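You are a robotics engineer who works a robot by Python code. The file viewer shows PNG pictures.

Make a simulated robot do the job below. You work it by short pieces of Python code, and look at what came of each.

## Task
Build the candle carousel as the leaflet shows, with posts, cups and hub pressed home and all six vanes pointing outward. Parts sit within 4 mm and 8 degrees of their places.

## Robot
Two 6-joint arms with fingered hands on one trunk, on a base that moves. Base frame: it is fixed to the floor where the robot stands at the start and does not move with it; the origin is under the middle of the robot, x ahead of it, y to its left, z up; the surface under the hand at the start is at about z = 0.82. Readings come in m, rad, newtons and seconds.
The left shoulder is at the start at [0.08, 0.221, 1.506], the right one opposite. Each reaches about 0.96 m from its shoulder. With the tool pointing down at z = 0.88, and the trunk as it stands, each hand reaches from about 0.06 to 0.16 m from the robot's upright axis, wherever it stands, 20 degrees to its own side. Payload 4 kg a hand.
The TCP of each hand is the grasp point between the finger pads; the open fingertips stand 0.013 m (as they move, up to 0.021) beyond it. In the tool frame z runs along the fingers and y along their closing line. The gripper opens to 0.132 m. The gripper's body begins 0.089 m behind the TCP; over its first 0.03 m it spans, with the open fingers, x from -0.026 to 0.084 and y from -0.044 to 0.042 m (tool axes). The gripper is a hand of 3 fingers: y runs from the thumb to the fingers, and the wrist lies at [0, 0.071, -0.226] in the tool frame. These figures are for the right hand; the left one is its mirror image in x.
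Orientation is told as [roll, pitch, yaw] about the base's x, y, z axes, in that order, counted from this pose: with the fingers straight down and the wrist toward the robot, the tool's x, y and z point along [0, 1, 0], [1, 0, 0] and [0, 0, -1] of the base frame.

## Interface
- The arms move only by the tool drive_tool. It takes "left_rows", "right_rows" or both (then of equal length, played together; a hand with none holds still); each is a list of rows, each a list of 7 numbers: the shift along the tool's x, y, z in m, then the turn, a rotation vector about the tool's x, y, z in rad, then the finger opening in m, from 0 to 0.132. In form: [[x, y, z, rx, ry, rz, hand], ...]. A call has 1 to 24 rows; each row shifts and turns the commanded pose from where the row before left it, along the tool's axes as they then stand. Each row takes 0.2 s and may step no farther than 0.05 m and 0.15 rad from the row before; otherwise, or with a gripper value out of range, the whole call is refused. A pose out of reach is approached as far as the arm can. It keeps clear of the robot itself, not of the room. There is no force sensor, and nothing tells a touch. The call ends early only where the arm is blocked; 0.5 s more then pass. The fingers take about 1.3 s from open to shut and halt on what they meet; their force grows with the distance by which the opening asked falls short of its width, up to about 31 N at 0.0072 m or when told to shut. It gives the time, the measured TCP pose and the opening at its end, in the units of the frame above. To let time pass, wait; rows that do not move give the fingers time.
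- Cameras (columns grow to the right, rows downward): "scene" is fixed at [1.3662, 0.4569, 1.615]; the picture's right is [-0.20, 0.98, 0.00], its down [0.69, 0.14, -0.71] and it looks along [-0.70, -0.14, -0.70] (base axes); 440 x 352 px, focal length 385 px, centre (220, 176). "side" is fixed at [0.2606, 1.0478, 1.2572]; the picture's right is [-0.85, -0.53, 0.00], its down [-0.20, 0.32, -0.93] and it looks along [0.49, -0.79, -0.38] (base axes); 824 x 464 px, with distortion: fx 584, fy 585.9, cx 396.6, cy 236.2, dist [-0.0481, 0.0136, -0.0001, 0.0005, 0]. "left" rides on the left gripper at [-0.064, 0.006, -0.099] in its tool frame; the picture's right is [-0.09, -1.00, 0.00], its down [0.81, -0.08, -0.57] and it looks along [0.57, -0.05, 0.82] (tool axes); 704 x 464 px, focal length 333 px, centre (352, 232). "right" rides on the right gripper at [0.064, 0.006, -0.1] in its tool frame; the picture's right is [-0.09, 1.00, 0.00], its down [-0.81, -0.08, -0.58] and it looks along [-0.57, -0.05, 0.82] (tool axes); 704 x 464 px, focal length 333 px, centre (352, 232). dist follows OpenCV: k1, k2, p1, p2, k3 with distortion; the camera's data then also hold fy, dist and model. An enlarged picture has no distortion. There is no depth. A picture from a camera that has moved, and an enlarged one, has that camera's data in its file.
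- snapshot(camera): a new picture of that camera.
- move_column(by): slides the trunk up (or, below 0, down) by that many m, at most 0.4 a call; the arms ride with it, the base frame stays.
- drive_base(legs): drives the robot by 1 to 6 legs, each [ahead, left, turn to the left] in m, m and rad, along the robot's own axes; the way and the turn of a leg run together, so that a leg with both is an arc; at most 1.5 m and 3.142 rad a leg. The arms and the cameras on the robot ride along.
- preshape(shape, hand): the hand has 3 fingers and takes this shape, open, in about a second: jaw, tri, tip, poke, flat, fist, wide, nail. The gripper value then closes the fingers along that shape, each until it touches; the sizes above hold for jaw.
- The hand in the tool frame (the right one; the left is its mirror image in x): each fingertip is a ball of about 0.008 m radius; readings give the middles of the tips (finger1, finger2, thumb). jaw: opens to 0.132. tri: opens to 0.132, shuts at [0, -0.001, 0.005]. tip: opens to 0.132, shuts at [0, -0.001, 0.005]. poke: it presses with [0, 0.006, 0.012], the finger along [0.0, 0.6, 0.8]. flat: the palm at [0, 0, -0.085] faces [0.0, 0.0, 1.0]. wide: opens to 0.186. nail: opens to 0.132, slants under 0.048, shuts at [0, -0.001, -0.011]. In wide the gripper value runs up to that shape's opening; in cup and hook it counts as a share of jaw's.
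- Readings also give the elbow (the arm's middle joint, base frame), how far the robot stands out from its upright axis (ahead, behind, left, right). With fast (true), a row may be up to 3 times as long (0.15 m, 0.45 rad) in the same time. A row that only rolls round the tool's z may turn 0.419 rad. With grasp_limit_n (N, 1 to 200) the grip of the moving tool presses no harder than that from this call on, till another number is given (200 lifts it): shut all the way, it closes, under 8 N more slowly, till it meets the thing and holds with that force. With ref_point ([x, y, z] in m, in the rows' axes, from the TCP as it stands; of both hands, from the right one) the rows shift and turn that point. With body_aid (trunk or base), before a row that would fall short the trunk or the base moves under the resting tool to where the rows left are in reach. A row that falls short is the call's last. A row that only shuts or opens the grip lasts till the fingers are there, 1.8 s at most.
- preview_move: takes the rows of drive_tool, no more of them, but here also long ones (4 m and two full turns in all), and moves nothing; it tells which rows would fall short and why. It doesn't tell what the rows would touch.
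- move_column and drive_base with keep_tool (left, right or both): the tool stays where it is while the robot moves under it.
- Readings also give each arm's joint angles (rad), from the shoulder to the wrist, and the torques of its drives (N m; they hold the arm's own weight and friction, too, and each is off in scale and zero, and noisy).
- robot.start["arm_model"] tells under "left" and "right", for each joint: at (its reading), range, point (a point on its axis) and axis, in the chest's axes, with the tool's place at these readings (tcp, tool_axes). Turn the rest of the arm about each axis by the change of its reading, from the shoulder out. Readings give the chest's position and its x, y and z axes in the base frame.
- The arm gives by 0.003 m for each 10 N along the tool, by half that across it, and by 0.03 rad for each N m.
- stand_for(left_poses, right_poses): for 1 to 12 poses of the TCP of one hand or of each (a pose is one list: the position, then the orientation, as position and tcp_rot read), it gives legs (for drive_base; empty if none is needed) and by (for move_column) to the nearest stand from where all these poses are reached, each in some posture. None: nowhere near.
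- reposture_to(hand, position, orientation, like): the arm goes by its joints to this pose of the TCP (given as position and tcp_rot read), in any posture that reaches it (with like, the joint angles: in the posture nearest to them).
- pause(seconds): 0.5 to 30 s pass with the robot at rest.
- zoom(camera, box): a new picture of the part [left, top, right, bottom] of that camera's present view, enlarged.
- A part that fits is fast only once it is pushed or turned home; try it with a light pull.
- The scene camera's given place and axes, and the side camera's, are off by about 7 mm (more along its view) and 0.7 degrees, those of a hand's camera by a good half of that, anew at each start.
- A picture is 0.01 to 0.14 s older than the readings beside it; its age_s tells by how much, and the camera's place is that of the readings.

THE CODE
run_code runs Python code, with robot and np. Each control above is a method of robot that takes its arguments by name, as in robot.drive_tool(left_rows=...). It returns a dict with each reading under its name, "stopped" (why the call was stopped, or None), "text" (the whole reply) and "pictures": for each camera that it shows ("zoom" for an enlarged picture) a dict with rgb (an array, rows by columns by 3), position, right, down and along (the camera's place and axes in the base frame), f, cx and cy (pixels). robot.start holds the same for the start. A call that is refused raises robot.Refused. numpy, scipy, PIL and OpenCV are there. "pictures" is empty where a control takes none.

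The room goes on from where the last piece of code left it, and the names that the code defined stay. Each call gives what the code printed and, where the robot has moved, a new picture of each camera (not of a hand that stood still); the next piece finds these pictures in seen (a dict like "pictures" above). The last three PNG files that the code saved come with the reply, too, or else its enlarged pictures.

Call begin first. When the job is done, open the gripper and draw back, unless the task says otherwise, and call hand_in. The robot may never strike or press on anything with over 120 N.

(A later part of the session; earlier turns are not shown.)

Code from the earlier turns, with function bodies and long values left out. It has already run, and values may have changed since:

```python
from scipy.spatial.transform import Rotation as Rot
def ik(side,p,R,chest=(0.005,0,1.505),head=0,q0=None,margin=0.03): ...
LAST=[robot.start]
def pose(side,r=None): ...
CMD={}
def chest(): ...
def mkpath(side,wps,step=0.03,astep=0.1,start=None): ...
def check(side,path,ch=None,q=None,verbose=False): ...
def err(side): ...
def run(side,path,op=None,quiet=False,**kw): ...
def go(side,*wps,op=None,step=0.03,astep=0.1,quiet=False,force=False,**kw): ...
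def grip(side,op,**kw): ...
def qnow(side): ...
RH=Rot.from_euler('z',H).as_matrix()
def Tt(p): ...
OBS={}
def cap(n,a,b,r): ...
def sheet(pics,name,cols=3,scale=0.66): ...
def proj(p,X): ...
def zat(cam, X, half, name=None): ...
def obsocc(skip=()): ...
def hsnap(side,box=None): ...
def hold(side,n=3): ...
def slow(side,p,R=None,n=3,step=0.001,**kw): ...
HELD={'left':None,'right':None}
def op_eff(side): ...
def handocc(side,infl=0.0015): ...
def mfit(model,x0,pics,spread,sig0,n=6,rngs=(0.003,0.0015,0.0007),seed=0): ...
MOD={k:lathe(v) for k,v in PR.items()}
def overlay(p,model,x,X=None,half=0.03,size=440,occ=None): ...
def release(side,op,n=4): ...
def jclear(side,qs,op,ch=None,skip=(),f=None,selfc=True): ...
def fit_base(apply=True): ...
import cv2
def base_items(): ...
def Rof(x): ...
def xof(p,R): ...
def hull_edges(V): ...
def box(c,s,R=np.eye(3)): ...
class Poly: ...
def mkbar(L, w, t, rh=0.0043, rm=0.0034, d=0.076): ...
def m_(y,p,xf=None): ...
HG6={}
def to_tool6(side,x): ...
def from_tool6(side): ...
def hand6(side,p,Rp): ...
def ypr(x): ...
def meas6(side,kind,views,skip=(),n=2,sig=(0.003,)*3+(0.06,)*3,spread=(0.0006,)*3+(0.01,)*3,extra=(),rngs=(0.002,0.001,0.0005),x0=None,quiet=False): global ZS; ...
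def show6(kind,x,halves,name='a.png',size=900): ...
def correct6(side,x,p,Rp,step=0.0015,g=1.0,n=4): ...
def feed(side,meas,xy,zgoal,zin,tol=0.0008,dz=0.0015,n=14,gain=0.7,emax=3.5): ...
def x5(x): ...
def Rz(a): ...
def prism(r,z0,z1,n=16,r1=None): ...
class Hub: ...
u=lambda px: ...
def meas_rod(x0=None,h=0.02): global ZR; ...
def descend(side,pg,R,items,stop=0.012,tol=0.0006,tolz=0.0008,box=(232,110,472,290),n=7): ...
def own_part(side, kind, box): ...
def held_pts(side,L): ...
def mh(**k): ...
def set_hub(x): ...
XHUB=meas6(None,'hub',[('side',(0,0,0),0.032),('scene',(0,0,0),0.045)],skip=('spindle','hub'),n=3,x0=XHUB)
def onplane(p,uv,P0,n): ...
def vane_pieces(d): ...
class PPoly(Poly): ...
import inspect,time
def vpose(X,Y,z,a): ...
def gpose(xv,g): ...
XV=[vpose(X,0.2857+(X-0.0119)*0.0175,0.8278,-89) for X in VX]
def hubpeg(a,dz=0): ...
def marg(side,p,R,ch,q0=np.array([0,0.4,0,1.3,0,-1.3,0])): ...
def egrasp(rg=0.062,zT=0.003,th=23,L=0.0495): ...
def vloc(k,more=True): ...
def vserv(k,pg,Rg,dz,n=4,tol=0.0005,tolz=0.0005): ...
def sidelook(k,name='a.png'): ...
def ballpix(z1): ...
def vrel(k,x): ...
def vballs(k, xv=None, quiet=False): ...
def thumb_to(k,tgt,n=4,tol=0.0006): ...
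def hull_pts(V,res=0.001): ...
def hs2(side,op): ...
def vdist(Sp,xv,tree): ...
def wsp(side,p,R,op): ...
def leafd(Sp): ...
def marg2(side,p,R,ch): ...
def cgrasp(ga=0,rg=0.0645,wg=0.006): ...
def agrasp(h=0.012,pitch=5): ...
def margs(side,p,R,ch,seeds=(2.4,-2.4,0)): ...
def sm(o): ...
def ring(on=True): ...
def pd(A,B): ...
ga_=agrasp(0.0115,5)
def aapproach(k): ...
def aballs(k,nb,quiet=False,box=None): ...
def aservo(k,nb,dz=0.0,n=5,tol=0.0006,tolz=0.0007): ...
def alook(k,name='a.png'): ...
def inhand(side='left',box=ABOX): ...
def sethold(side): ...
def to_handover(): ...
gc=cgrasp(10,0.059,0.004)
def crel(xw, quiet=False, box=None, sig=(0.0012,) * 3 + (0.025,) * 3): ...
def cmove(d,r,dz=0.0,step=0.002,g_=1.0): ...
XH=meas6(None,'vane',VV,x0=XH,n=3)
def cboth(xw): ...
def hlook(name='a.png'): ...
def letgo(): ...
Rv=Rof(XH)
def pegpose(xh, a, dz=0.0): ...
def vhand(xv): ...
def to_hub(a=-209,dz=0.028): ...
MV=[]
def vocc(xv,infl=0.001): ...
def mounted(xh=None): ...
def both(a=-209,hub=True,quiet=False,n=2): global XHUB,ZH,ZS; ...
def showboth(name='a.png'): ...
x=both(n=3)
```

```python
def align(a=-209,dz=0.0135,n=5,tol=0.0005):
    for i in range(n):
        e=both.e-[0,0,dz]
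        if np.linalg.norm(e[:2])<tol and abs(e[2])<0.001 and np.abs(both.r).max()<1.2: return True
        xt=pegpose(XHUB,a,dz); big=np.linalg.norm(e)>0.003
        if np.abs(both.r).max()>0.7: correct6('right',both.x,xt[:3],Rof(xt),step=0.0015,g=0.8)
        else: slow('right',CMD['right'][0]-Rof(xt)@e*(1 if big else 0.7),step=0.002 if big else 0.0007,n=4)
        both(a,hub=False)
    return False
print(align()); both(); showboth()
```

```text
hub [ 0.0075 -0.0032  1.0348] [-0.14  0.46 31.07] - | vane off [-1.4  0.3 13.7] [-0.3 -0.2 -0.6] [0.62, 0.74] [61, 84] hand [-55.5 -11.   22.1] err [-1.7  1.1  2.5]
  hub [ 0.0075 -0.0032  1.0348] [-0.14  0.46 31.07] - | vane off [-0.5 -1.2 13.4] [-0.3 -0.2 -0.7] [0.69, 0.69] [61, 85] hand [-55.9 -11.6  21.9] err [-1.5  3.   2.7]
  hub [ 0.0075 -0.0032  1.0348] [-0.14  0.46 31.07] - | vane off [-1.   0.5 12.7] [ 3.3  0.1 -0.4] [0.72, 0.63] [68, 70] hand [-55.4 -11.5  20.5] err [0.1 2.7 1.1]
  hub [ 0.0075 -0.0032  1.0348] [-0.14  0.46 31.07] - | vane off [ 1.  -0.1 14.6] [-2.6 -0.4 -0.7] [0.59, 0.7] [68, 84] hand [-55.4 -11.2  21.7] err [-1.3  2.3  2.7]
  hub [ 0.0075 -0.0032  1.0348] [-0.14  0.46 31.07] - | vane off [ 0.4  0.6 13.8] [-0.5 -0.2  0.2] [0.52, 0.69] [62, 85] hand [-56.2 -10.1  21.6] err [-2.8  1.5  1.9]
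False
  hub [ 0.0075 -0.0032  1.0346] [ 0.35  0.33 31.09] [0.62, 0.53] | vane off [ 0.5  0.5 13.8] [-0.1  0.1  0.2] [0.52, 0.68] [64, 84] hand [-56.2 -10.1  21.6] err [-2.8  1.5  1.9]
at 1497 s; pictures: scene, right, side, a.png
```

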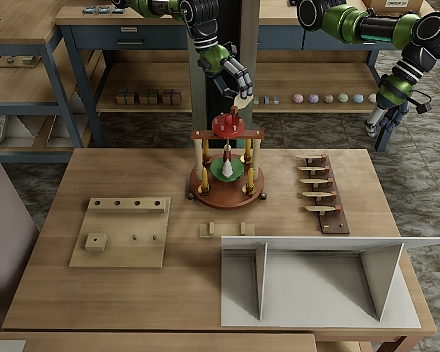

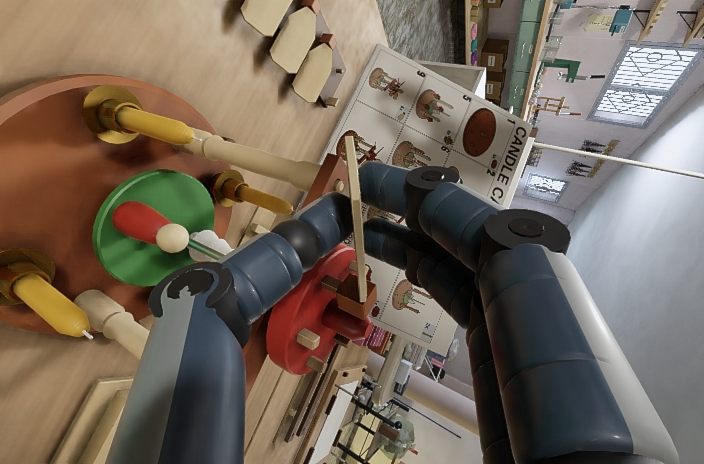

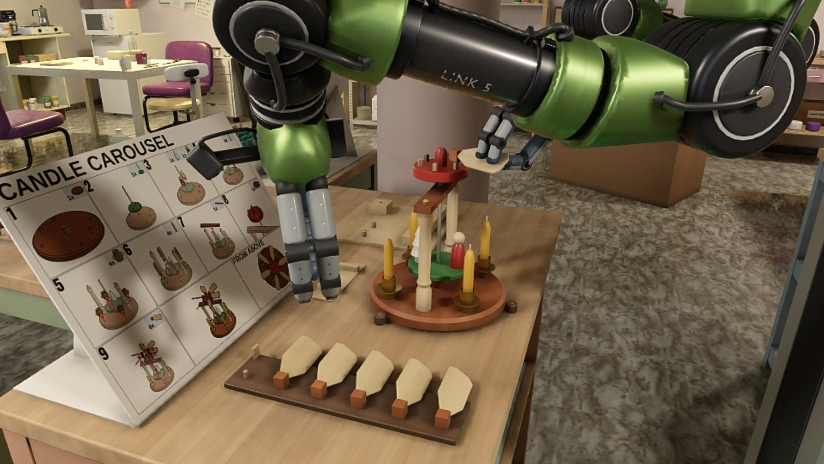

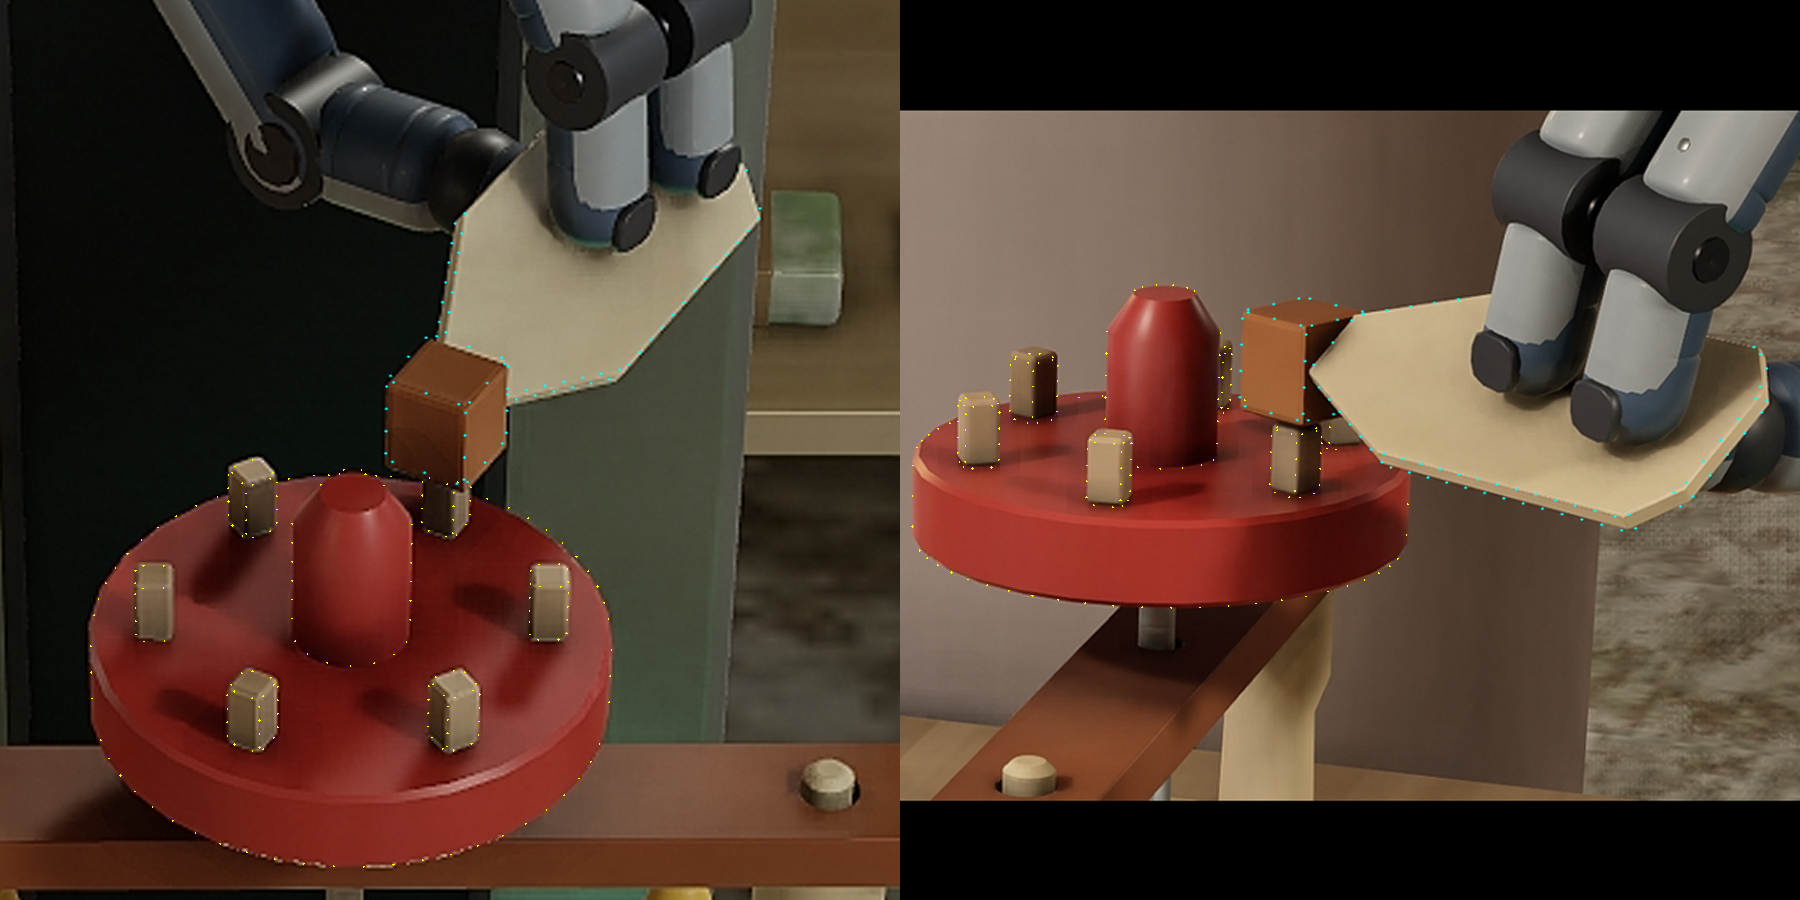

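```python
src=inspect.getsource(both).replace("def both(a=-209,hub=True,quiet=False,n=2):","def both(a=-209,hub=True,quiet=False,n=2,sr=0.04):").replace("(0.003,)*3+(0.04,)*3","(0.003,)*3+(sr*0.5,sr*0.5,sr)")
exec(src)
def vfeed(a=-209,zend=0.006,n=12,tol=0.0009):
    for i in range(n):
        e=both.e
        if e[2]<zend: return True
        if abs(both.r[1])>2.5: print('tipping'); return False
        d=-0.6*np.r_[e[:2],0]
        if np.linalg.norm(e[:2])<tol or e[2]<0.0085: d[2]=-0.0015
        elif e[2]<0.0115 and np.linalg.norm(e[:2])>0.0016: d[2]=0.001
        slow('right',CMD['right'][0]+Rof(both.xt)@d,n=3,step=0.0007); both(a,hub=e[2]<0.012,sr=0.025)
    return False
print(vfeed()); showboth()
```

```text
Traceback (most recent call last):
  File "code244", line 13, in <module>
    print(vfeed()); showboth()
          ~~~~~^^
  File "code244", line 5, in vfeed
    e=both.e
      ^^^^^^
AttributeError: 'function' object has no attribute 'e'
at 1497 s; pictures: none, as the robot has not moved
```

```python
both(sr=0.025); print(vfeed()); showboth()
```

```text
hub [ 0.0076 -0.0033  1.0346] [ 0.1   0.15 31.19] [0.68, 0.52] | vane off [ 0.5  0.4 14. ] [-0.1 -0.2  0.1] [0.59, 0.69] [64, 85] hand [-56.2 -10.1  21.6] err [-2.8  1.5  1.9]
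  hub [ 0.0076 -0.0033  1.0346] [ 0.1   0.15 31.19] - | vane off [-0.6  0.2 13.3] [-0.3 -0.3  0.1] [0.61, 0.65] [66, 86] hand [-55.8 -11.9  21.1] err [-1.2  2.2  3.9]
  hub [ 0.0076 -0.0033  1.0346] [ 0.1   0.15 31.19] - | vane off [0.5 0.2 9.5] [-0.1 -0.3  0.2] [0.6, 0.66] [67, 85] hand [-55.8  -9.9  22.9] err [-3.   0.1  0.9]
  hub [ 0.0072 -0.0033  1.0348] [-0.13  0.24 31.21] [0.59, 0.5] | vane off [0.1 0.4 8. ] [-0.1 -0.6  0.1] [0.59, 0.68] [66, 81] hand [-55.7 -10.7  21.1] err [-2.4  1.4  0.8]
  hub [ 0.0071 -0.0031  1.0346] [ 0.38  0.27 31.06] [0.62, 0.48] | vane off [ 0.3 -0.2  7.2] [-0.1 -0.   0.2] [0.59, 0.67] [64, 85] hand [-54.8 -10.7  20.8] err [-1.6  1.9  1.4]
  hub [ 0.0079 -0.0036  1.0347] [ 0.22  0.29 31.16] [0.65, 0.53] | vane off [-0.2 -0.3  6.4] [-0.1 -0.1  0.1] [0.49, 0.63] [65, 84] hand [-55.9 -10.   22.2] err [-2.2  0.6  2.1]
  hub [ 0.008  -0.0034  1.0348] [ 0.01  0.4  31.24] [0.62, 0.49] | vane off [-0.2  0.1  4. ] [-0.6 -0.2  0. ] [0.61, 0.57] [66, 86] hand [-55.4 -10.5  21.5] err [-1.2  1.2  1.4]
True
at 1502 s; pictures: scene, right, side, a.png
```

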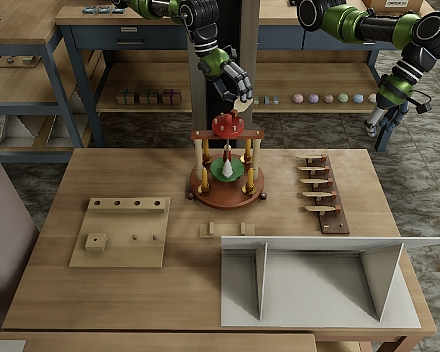

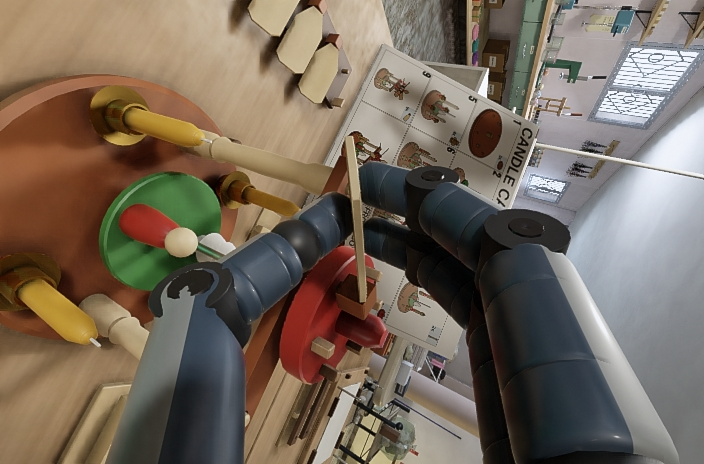

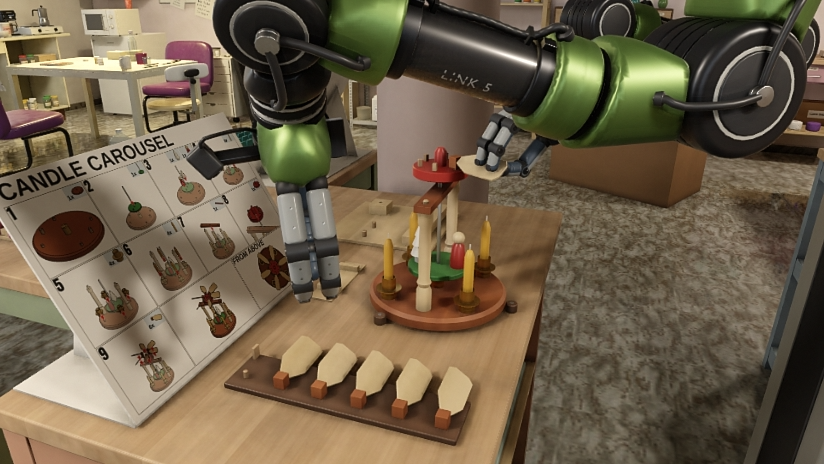

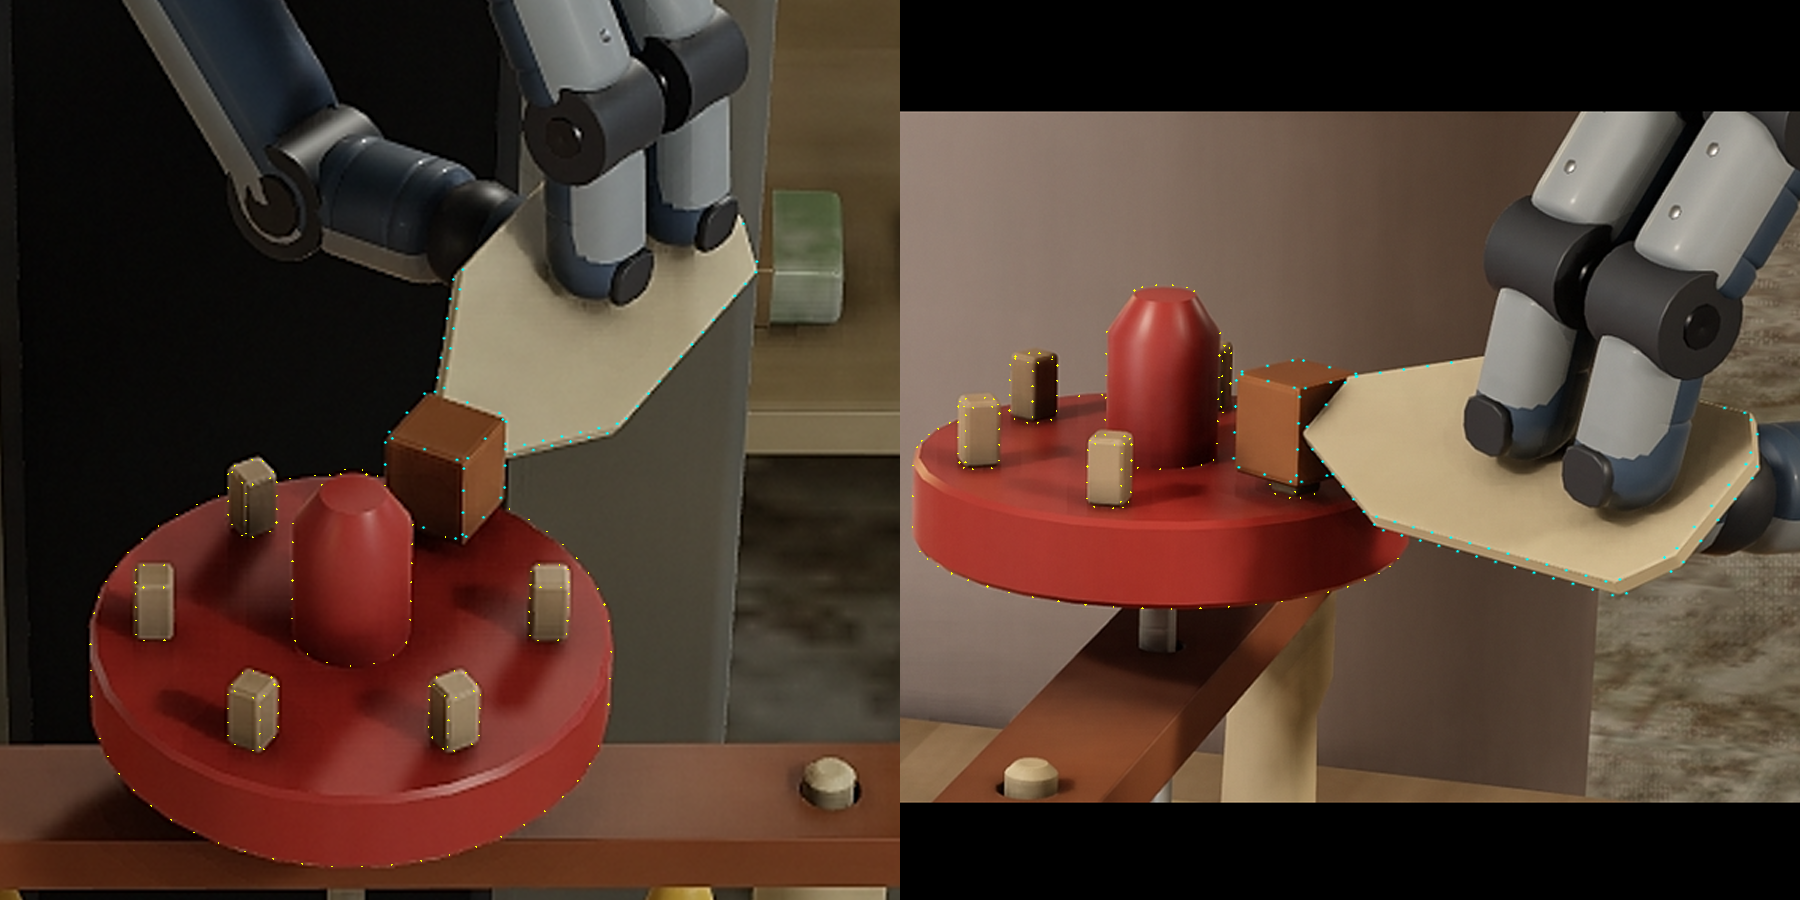

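```python
def vseat(a=-209):
    for i in range(6):
        e=both.e
        if e[2]<0.0006: break
        if both.r[1]>3.0: print('tipping'); return False
        d=-0.4*np.r_[e[:2],0]; d[2]=-min(0.0016,e[2])
        slow('right',CMD['right'][0]+Rof(both.xt)@d,n=3,step=0.0007); both(a,sr=0.03)
    slow('right',CMD['right'][0]-[0,0,0.001],n=3,step=0.0007); both(a,sr=0.03)
    return both.e[2]<0.001
print(vseat())
grip('right',0.006,quiet=True); hold('right',3); both(sr=0.06)
grip('right',0.010,quiet=True); hold('right',3); both(sr=0.06); showboth()
```

```text
hub [ 0.008  -0.0032  1.0347] [ 0.13  0.35 31.19] [0.63, 0.48] | vane off [ 0.  -0.4  3.6] [-0.6 -0.1  0. ] [0.59, 0.62] [63, 86] hand [-55.8 -10.7  20.7] err [-1.3  2.6  2.3]
  hub [ 0.0076 -0.0033  1.0346] [ 0.51  0.17 31.08] [0.62, 0.56] | vane off [ 0.3 -0.1  1.2] [-0.1  0.1  0.2] [0.6, 0.69] [63, 85] hand [-56.6 -10.7  22.1] err [-3.1  2.   2. ]
  hub [ 0.0077 -0.0038  1.0346] [ 0.32  0.11 31.08] [0.68, 0.54] | vane off [ 0.4 -0.2  0.8] [ 0.   0.7 -0.3] [0.67, 0.57] [63, 86] hand [-56.4 -11.6  20.7] err [-2.3  2.8  2.7]
  hub [ 0.0077 -0.0041  1.0347] [ 0.39  0.06 31.16] [0.68, 0.48] | vane off [ 0.3 -0.2  0.8] [ 0.1  1.5 -0.5] [0.74, 0.5] [65, 78] hand [-56.6 -11.2  20.5] err [-2.4  2.7  3.2]
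  hub [ 0.0072 -0.0053  1.0346] [ 0.83 -0.1  31.15] [0.65, 0.51] | vane off [ 0.1 -0.2  0.9] [ 0.2  2.8 -0.1] [0.83, 0.49] [70, 75] hand [-57.2  -8.5  19.8] err [-3.2  1.   1.4]
  hub [ 0.008  -0.0051  1.0347] [ 0.71  0.07 31.1 ] [0.67, 0.53] | vane off [-0.1 -0.4  1.4] [-0.5  3.8  0. ] [0.62, 0.55] [73, 86] hand [-56.3  -8.1  20.7] err [-1.8  0.3  3.1]
  hub [ 0.0075 -0.0042  1.0346] [ 0.43  0.02 31.21] [0.66, 0.55] | vane off [-0.1 -0.2  1. ] [-0.1  4.  -0.1] [0.84, 0.58] [70, 76] hand [-57.4  -8.5  19.9] err [-3.2  2.1  3.4]
False
  hub [ 0.0064 -0.0038  1.0349] [ 0.01  0.08 31.32] [0.62, 0.58] | vane off [-1.2 -0.1  1.1] [2.9 4.6 0.5] [0.64, 0.77] [66, 73] hand [-56.1  -7.2  18.2] err [-1.5  1.8  1.8]
  hub [ 0.0065 -0.0038  1.0348] [ 0.15 -0.11 31.23] [0.61, 0.51] | vane off [-0.4  0.5  1.3] [3.  4.6 0. ] [0.74, 0.62] [65, 76] hand [-55.4  -7.4  17.6] err [-1.5  1.8  1.8]
at 1511 s; pictures: scene, right, side, a.png
```

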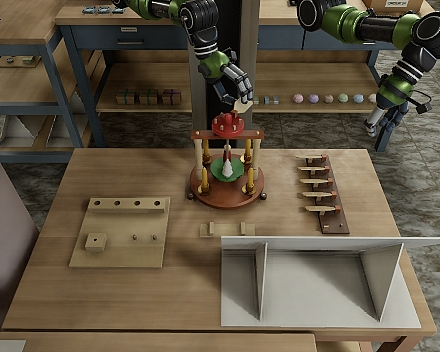

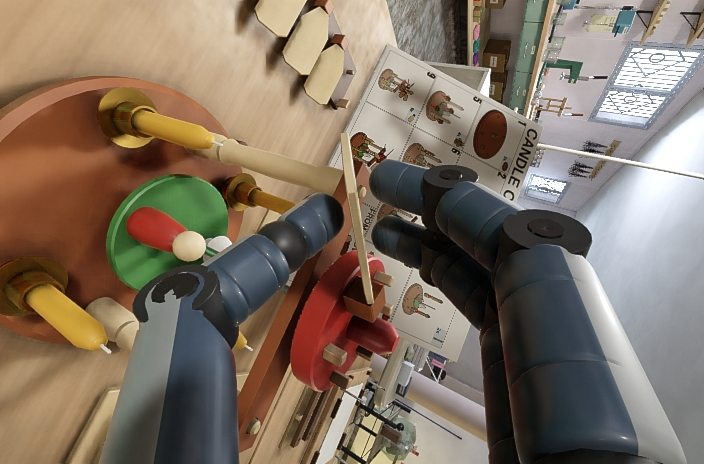

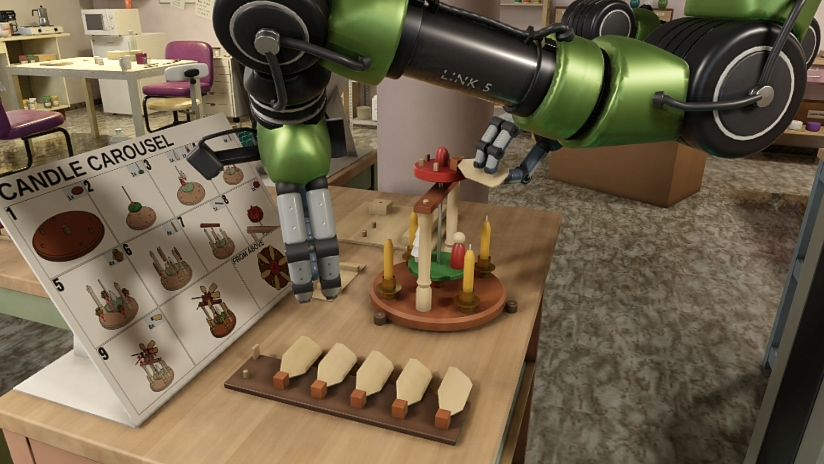

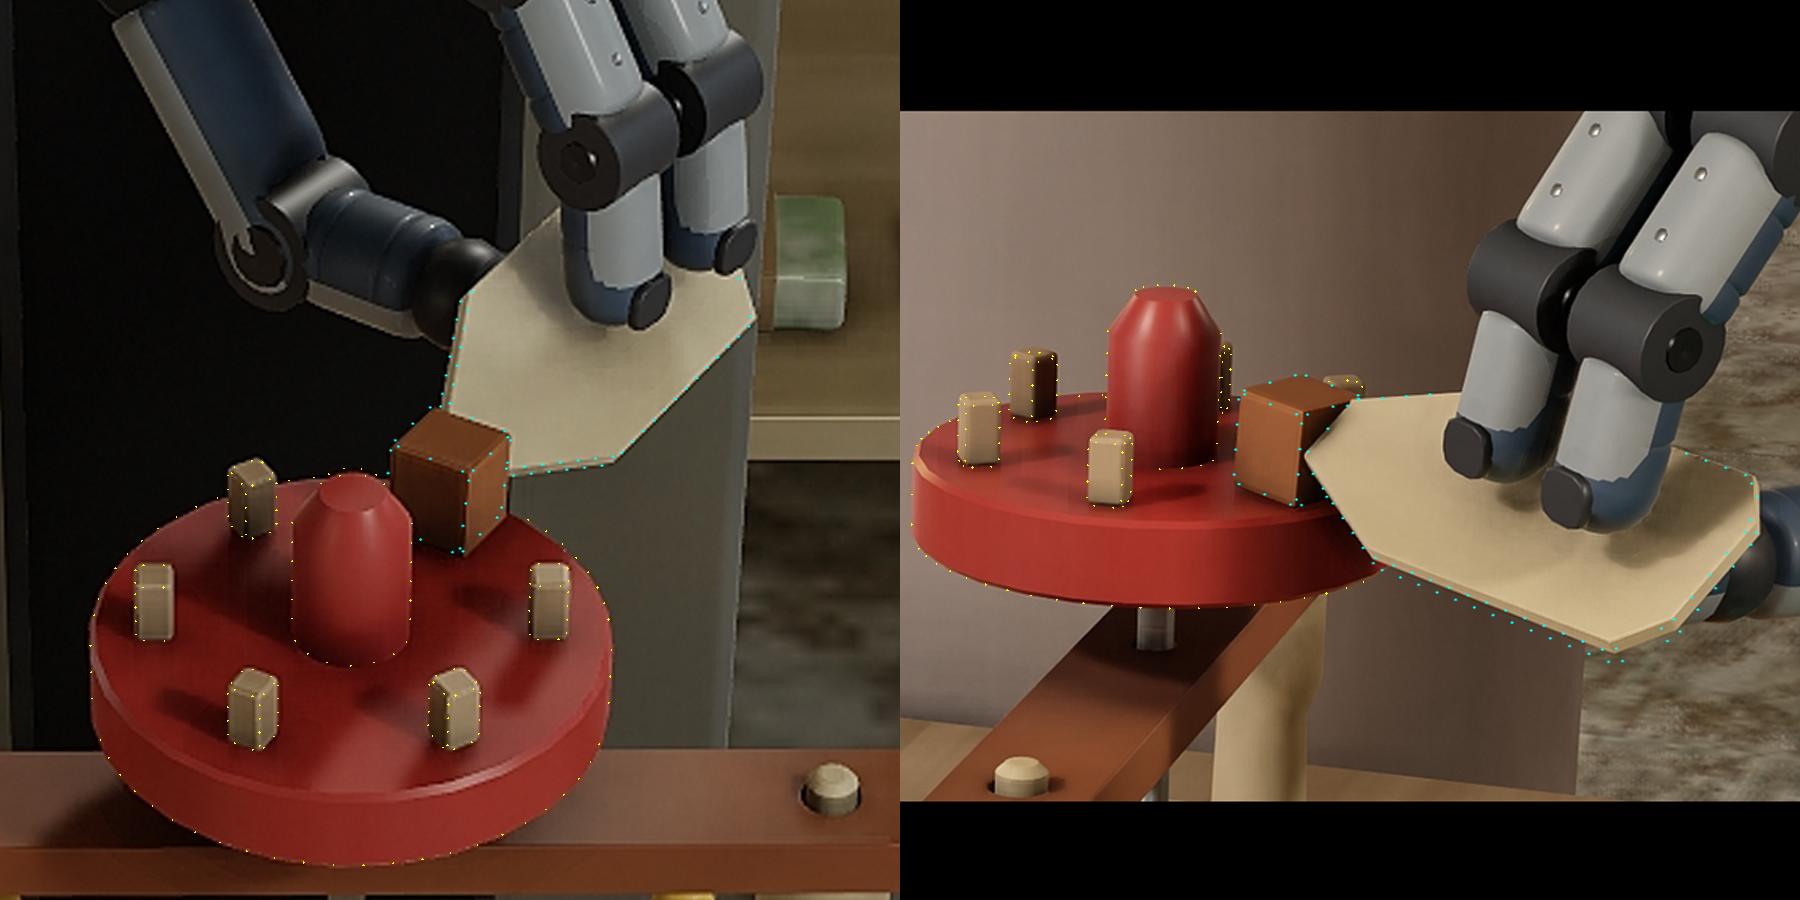

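```python
x=both.x
z1=zat('side',x[:3]+[0,0,0.005],0.012); hp=hsnap('right',[300,250,418,328])
sheet([z1,hp],'a.png',cols=2,scale=1.2)
print(fit_base())
```

```text
base moved mm [ 0.06 -0.02] deg 0.02 [0.54, 0.85] [197, 254]
[ 0.0001 -0.      0.    ]
at 1511 s; pictures: a.png
```

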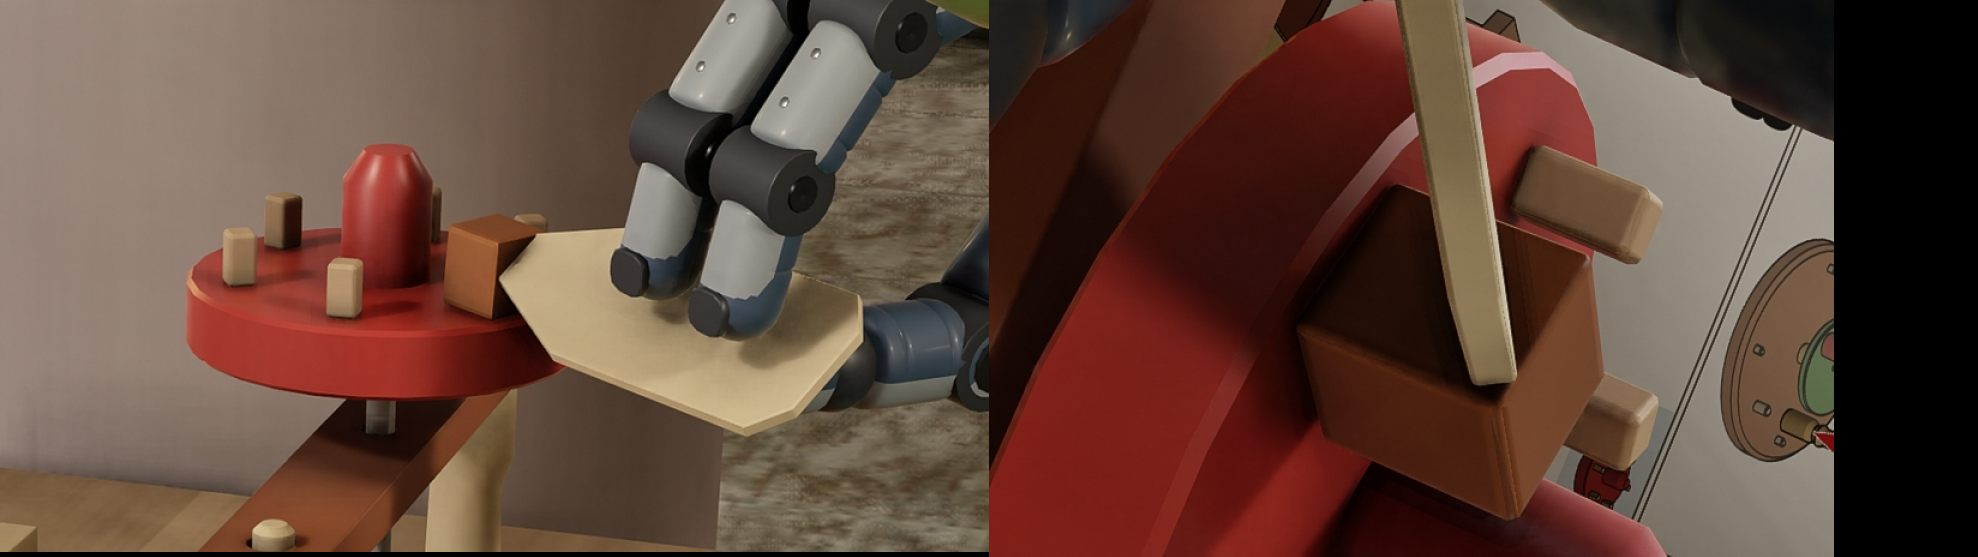

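```python
def arc(deg,n=None):
    p,R=CMD['right']; c=np.r_[XHUB[:2],p[2]]-np.r_[(pose('right')[0]-p)[:2],0]; n=n or max(6,int(abs(deg)/2.2))
    s=np.linspace(0,1,n+1)[1:]; s=s*s*(3-2*s)
    path=[(c+Rz(np.radians(deg)*t)@(p-c),Rz(np.radians(deg)*t)@R) for t in s]
    w,j,q=check('right',path); assert w<0.001 and j<0.3,(w,j)
    run('right',path+[path[-1]]*2,quiet=True)
def hubmeas(rot=0.0,spread=0.04,quiet=False,n=4,sa=0.12):
    # hub alone, expected turned by rot degrees; keeps the hub's frame near 31 deg
    global XHUB,ZH,MV,SPIN
    c=XHUB[:3]; x0=xof(c,Rz(np.radians(rot))@Rof(XHUB)); a_before=ypr(XHUB)[2]
    MV=[a+rot for a in MV]
    occ=np.concatenate([handocc('right'),handocc('left')]+[vocc(v,0.002) for v in mounted(x0)])
    ZH=[dict(z_,occ=occ) for z_ in (zat('scene',c+[0,0,0.005],0.045),zat('side',c+[0,0,0.003],0.035))]
    x,ih=mfit(MOD['hub'],x0,ZH,np.r_[[0.0004]*3,0.002,0.002,spread],(0.0015,0.0015,0.0005,0.006,0.006,sa),n=n,rngs=(0.003,0.0015,0.0006))
    a=ypr(x)[2]; SPIN+=a-a_before; MV=[m+(a-a_before-rot) for m in MV]; k=round((a-31)/60); XHUB=xof(x[:3],Rof(x)@Rz(-k*np.pi/3)); set_hub(XHUB)
    if not quiet: print('  hub',Tt(XHUB[:3]),ypr(XHUB),ih['inl'],ih['n'],'total spin',round(SPIN,1),'vanes',np.round(MV,0))
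SPIN=0.0; MV=[-209+(ypr(XHUB)[2]-31)]; HELD['right']=None
grip('right',0.0068,quiet=True); hold('right',2)
arc(30); hubmeas(28)
sheet([overlay(z_,MOD['hub'],XHUB,XHUB[:3],0.06,800) for z_ in ZH],'a.png',cols=2,scale=1)
```

```text
hub [ 0.0054 -0.0058  1.0349] [ 0.38 -0.52 55.53] [0.73, 0.54] [187, 130] total spin 24.3 vanes [-184.]
at 1516 s; pictures: scene, right, side, a.png
```

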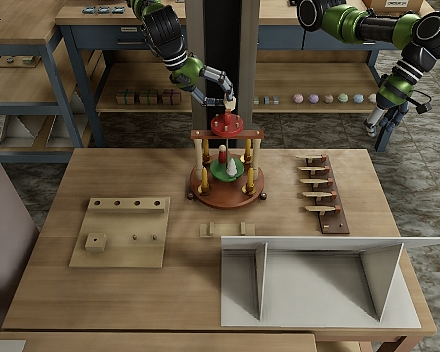

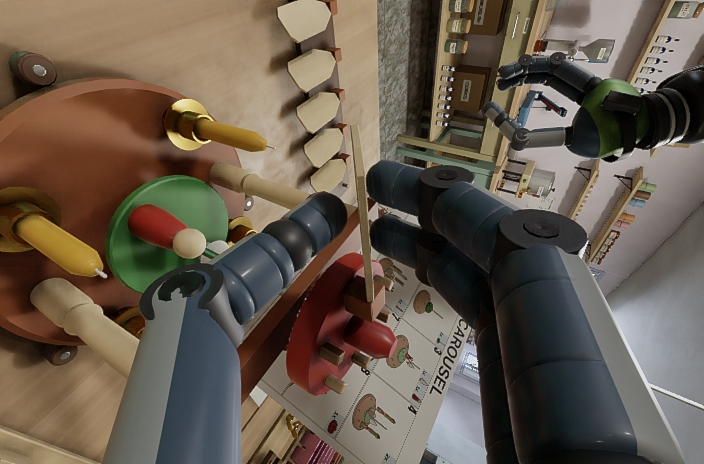

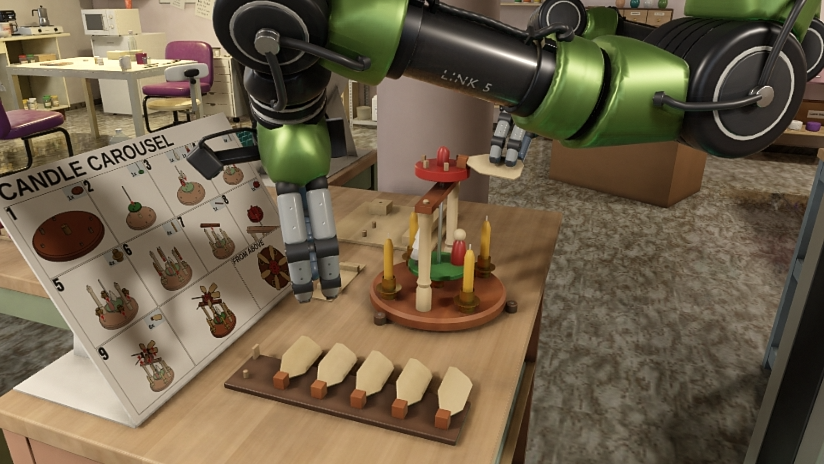

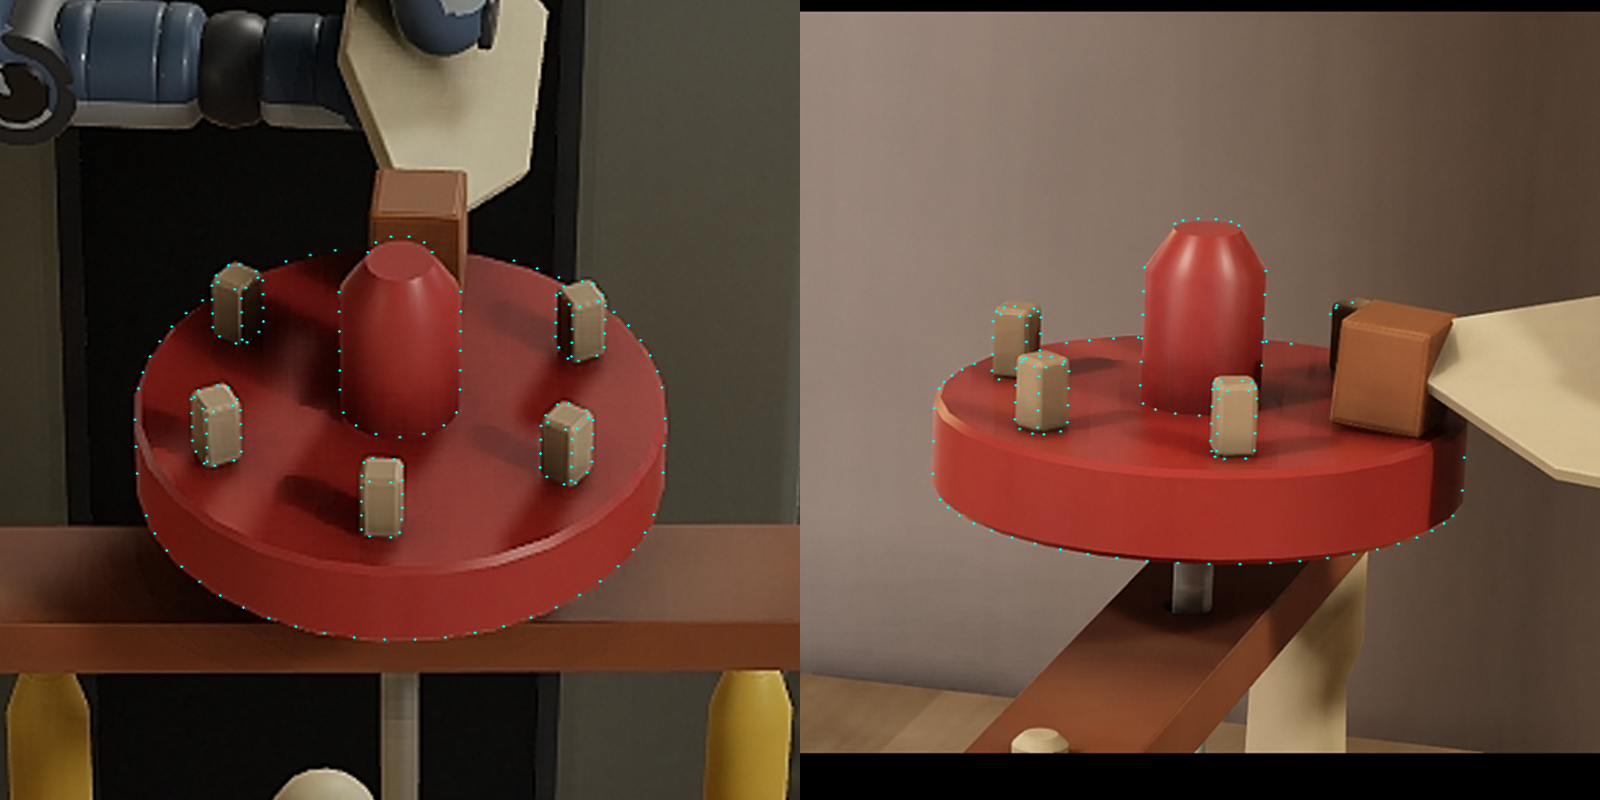

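```python
arc(35); hubmeas(35)
def backout():
    grip('right',0.018,quiet=True); hold('right',2); p,R=CMD['right']
    slow('right',p-R[:,2]*0.012-R[:,1]*0.001,step=0.003); go('right',(p-R[:,2]*0.035+[0,0,0.004],R),step=0.006,quiet=True)
backout(); hubmeas(0)
def vanecheck(show=False):
    out=[]; c=XHUB[:3]; Z=[zat('scene',c+[0,0,0.005],0.11),zat('side',c+[0,0,0.003],0.075)]
    kn=np.array([[*(c+[0,0,z]),0.0095] for z in (0.005,0.012,0.019)])
    for i,a in enumerate(MV):
        xt=pegpose(XHUB,a); x0=xof(xt[:3]+[0,0,0.001],Rof(xt)@Rot.from_euler('y',4,degrees=True).as_matrix())
        oth=[vocc(xof(v[:3],Rof(v)@Rot.from_euler('y',4,degrees=True).as_matrix()),0.0015) for j,v in enumerate(mounted()) if j!=i]
        zs=[dict(z_,occ=np.concatenate([handocc('right'),handocc('left'),kn]+oth)) for z_ in Z]
        x,info=mfit(MOD['vane'],x0,zs,np.r_[[0.0005]*3,[0.02]*3],(0.0015,)*3+(0.05,)*3,n=4,rngs=(0.003,0.0015,0.0006)); Rt=Rof(xt); out.append(x)
        print('  vane at',round(a),'off',(Rt.T@(x[:3]-xt[:3])*1000).round(1),'rot',np.degrees(Rot.from_matrix(Rt.T@Rof(x)).as_rotvec()).round(1),info['inl'],info['n'])
    if show:
        ims=[]
        for z_ in Z:
            im=z_['rgb'].copy(); sc_=2 if im.shape[1]<600 else 1.1; im=cv2.resize(im,None,fx=sc_,fy=sc_,interpolation=cv2.INTER_CUBIC)
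            for x in out:
                P=MOD['vane'](x,z_)[0]
                for u in proj(z_,P): cv2.circle(im,(int((u[0]+0.5)*sc_),int((u[1]+0.5)*sc_)),1,(0,255,255),-1)
            ims.append(im)
        sheet(ims,'a.png',cols=2,scale=1)
    return out
vanecheck(True)
```

```text
hub [ 0.0054 -0.0058  1.0348] [ 0.68 -0.56 28.61] [0.62, 0.51] [183, 174] total spin 57.4 vanes [-151.]
  hub [ 0.0053 -0.0058  1.0348] [ 0.55 -0.54 28.98] [0.61, 0.55] [176, 174] total spin 57.8 vanes [-151.]
  vane at -151 off [-0.  -0.   1.2] rot [-0.3  3.9 -0.1] [0.87, 0.66] [83, 96]
at 1524 s; pictures: scene, right, side, a.png
```

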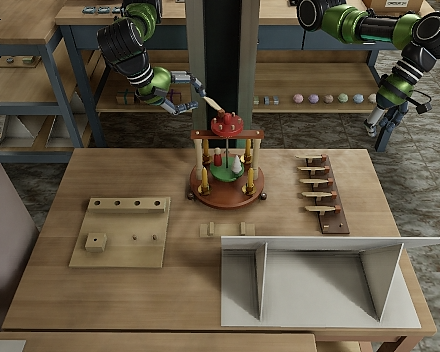

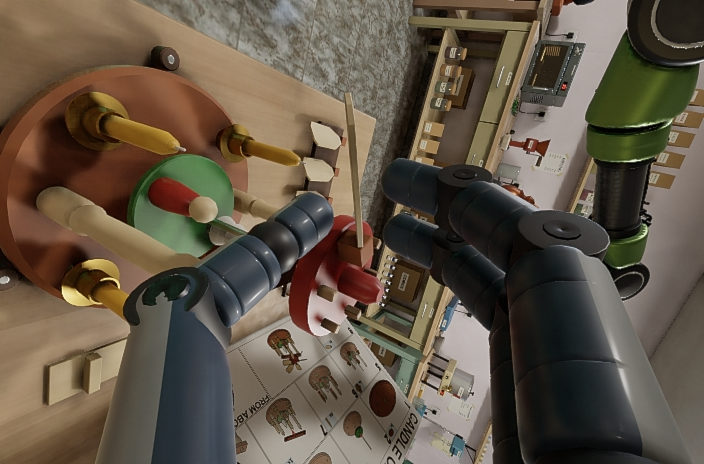

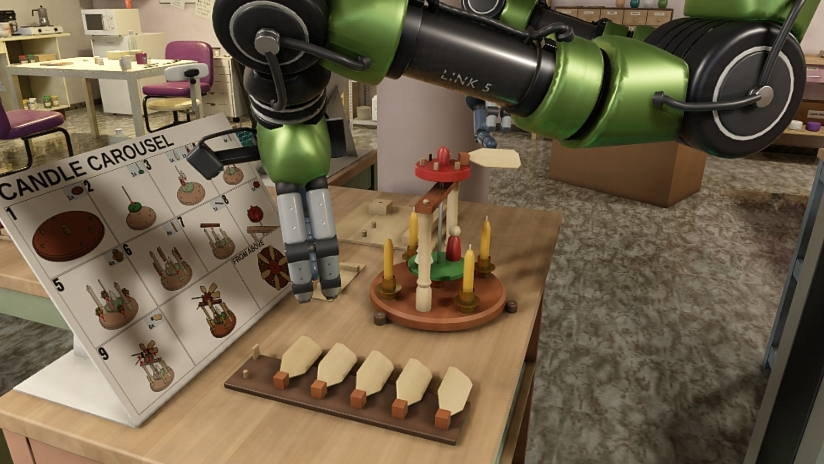

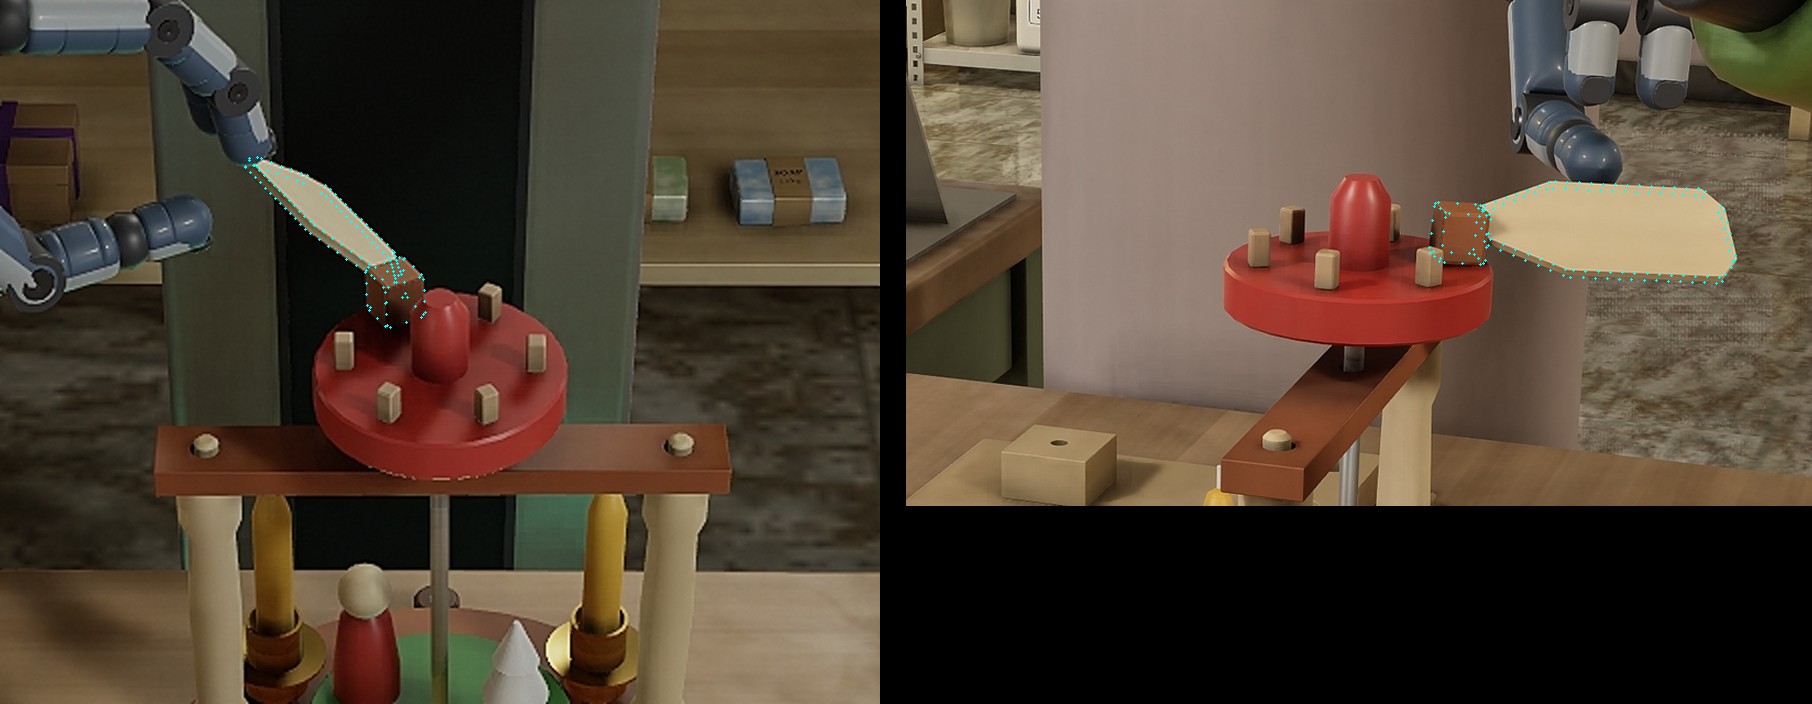

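```python
def set_mv():
    for k in [k for k in OBS if k.startswith('mv')]: del OBS[k]
    for i,v in enumerate(mounted()):
        R=Rof(v)@Rot.from_euler('y',4,degrees=True).as_matrix(); f=lambda p:v[:3]+[0,0,0.001]+R@np.array(p)
        cap(f'mv{i}b',f([0,0,0.005]),f([0,0,0.009]),0.0095)
        for j,w in enumerate((-0.0125,-0.004,0.004,0.0125)): cap(f'mv{i}_{j}',f([0.026 if abs(w)>0.01 else 0.008,w*0.819,0.0102+w*0.574]),f([0.078,w*0.819,0.0102+w*0.574]),0.0055)
def qpath(side,path):
    q=qnow(side); qs=[q]; c,h=chest()
    for p,R in path: q,e=ik(side,p,R,c,h,q,margin=0.0); qs.append(q); assert e<1e-3,'reach'
    return qs
def safego(side,*wps,op=None,minc=0.008,skip=(),step=0.015,astep=0.06,first=1):
    qs=qpath(side,mkpath(side,wps,step,astep)); b=jclear(side,qs[first:],op or max(op_eff(side),0.004),skip=skip); print(side,'clear',round(b[0],3),b[1]); assert b[0]>minc
    go(side,*wps,step=step,astep=astep,quiet=True,op=op)
def right_wait():
    set_mv(); p,R=CMD['right']
    safego('right',(p+[0,0,0.03]+Rof(pegpose(XHUB,MV[-1]))@[0.012,0,0],R),gpose(vpose(-0.07,-0.01,1.11,-180),gc),op=0.02,minc=0.004)
def pickA(k,nb):
    pg,Rg=gpose(XV[k],ga_)
    safego('left',(pg+[0,0,0.075],Rg),(pg+[0,0,0.022],Rg),op=0.021,minc=0.004,step=0.02,astep=0.08); hold('left',2)
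    e=aballs(k,nb); assert np.linalg.norm(e[:2])<0.005
    slow('left',CMD['left'][0]-Rof(XV[k])@(e-[0,0,0.002]),step=0.002)
    return aservo(k,nb,0.0,n=6)
right_wait(); print(pickA(4,[3])); alook(4)
```

```text
right clear 0.028 mv0_3
left clear 0.005 v4
  off [ 0.8  2.5 21.1] rot [-0.  -0.2 -0.1] vis-read [-0.2  0.5 -0.6] [0.84] [87] err [ 2.7 -0.9 -0.2]
  off [1.5 0.4 2.5] rot [-0.  -0.2 -0.2] vis-read [ 1.  -0.1  0.7] [0.84] [99] err [ 2.2 -1.7 -1. ]
  off [-0.4  0.3 -0.5] rot [-0.  -0.2 -0.2] vis-read [0.5 0.1 0.2] [0.88] [94] err [ 2.9 -1.5 -1. ]
True
at 1535 s; pictures: scene, right, left, side, a.png
```

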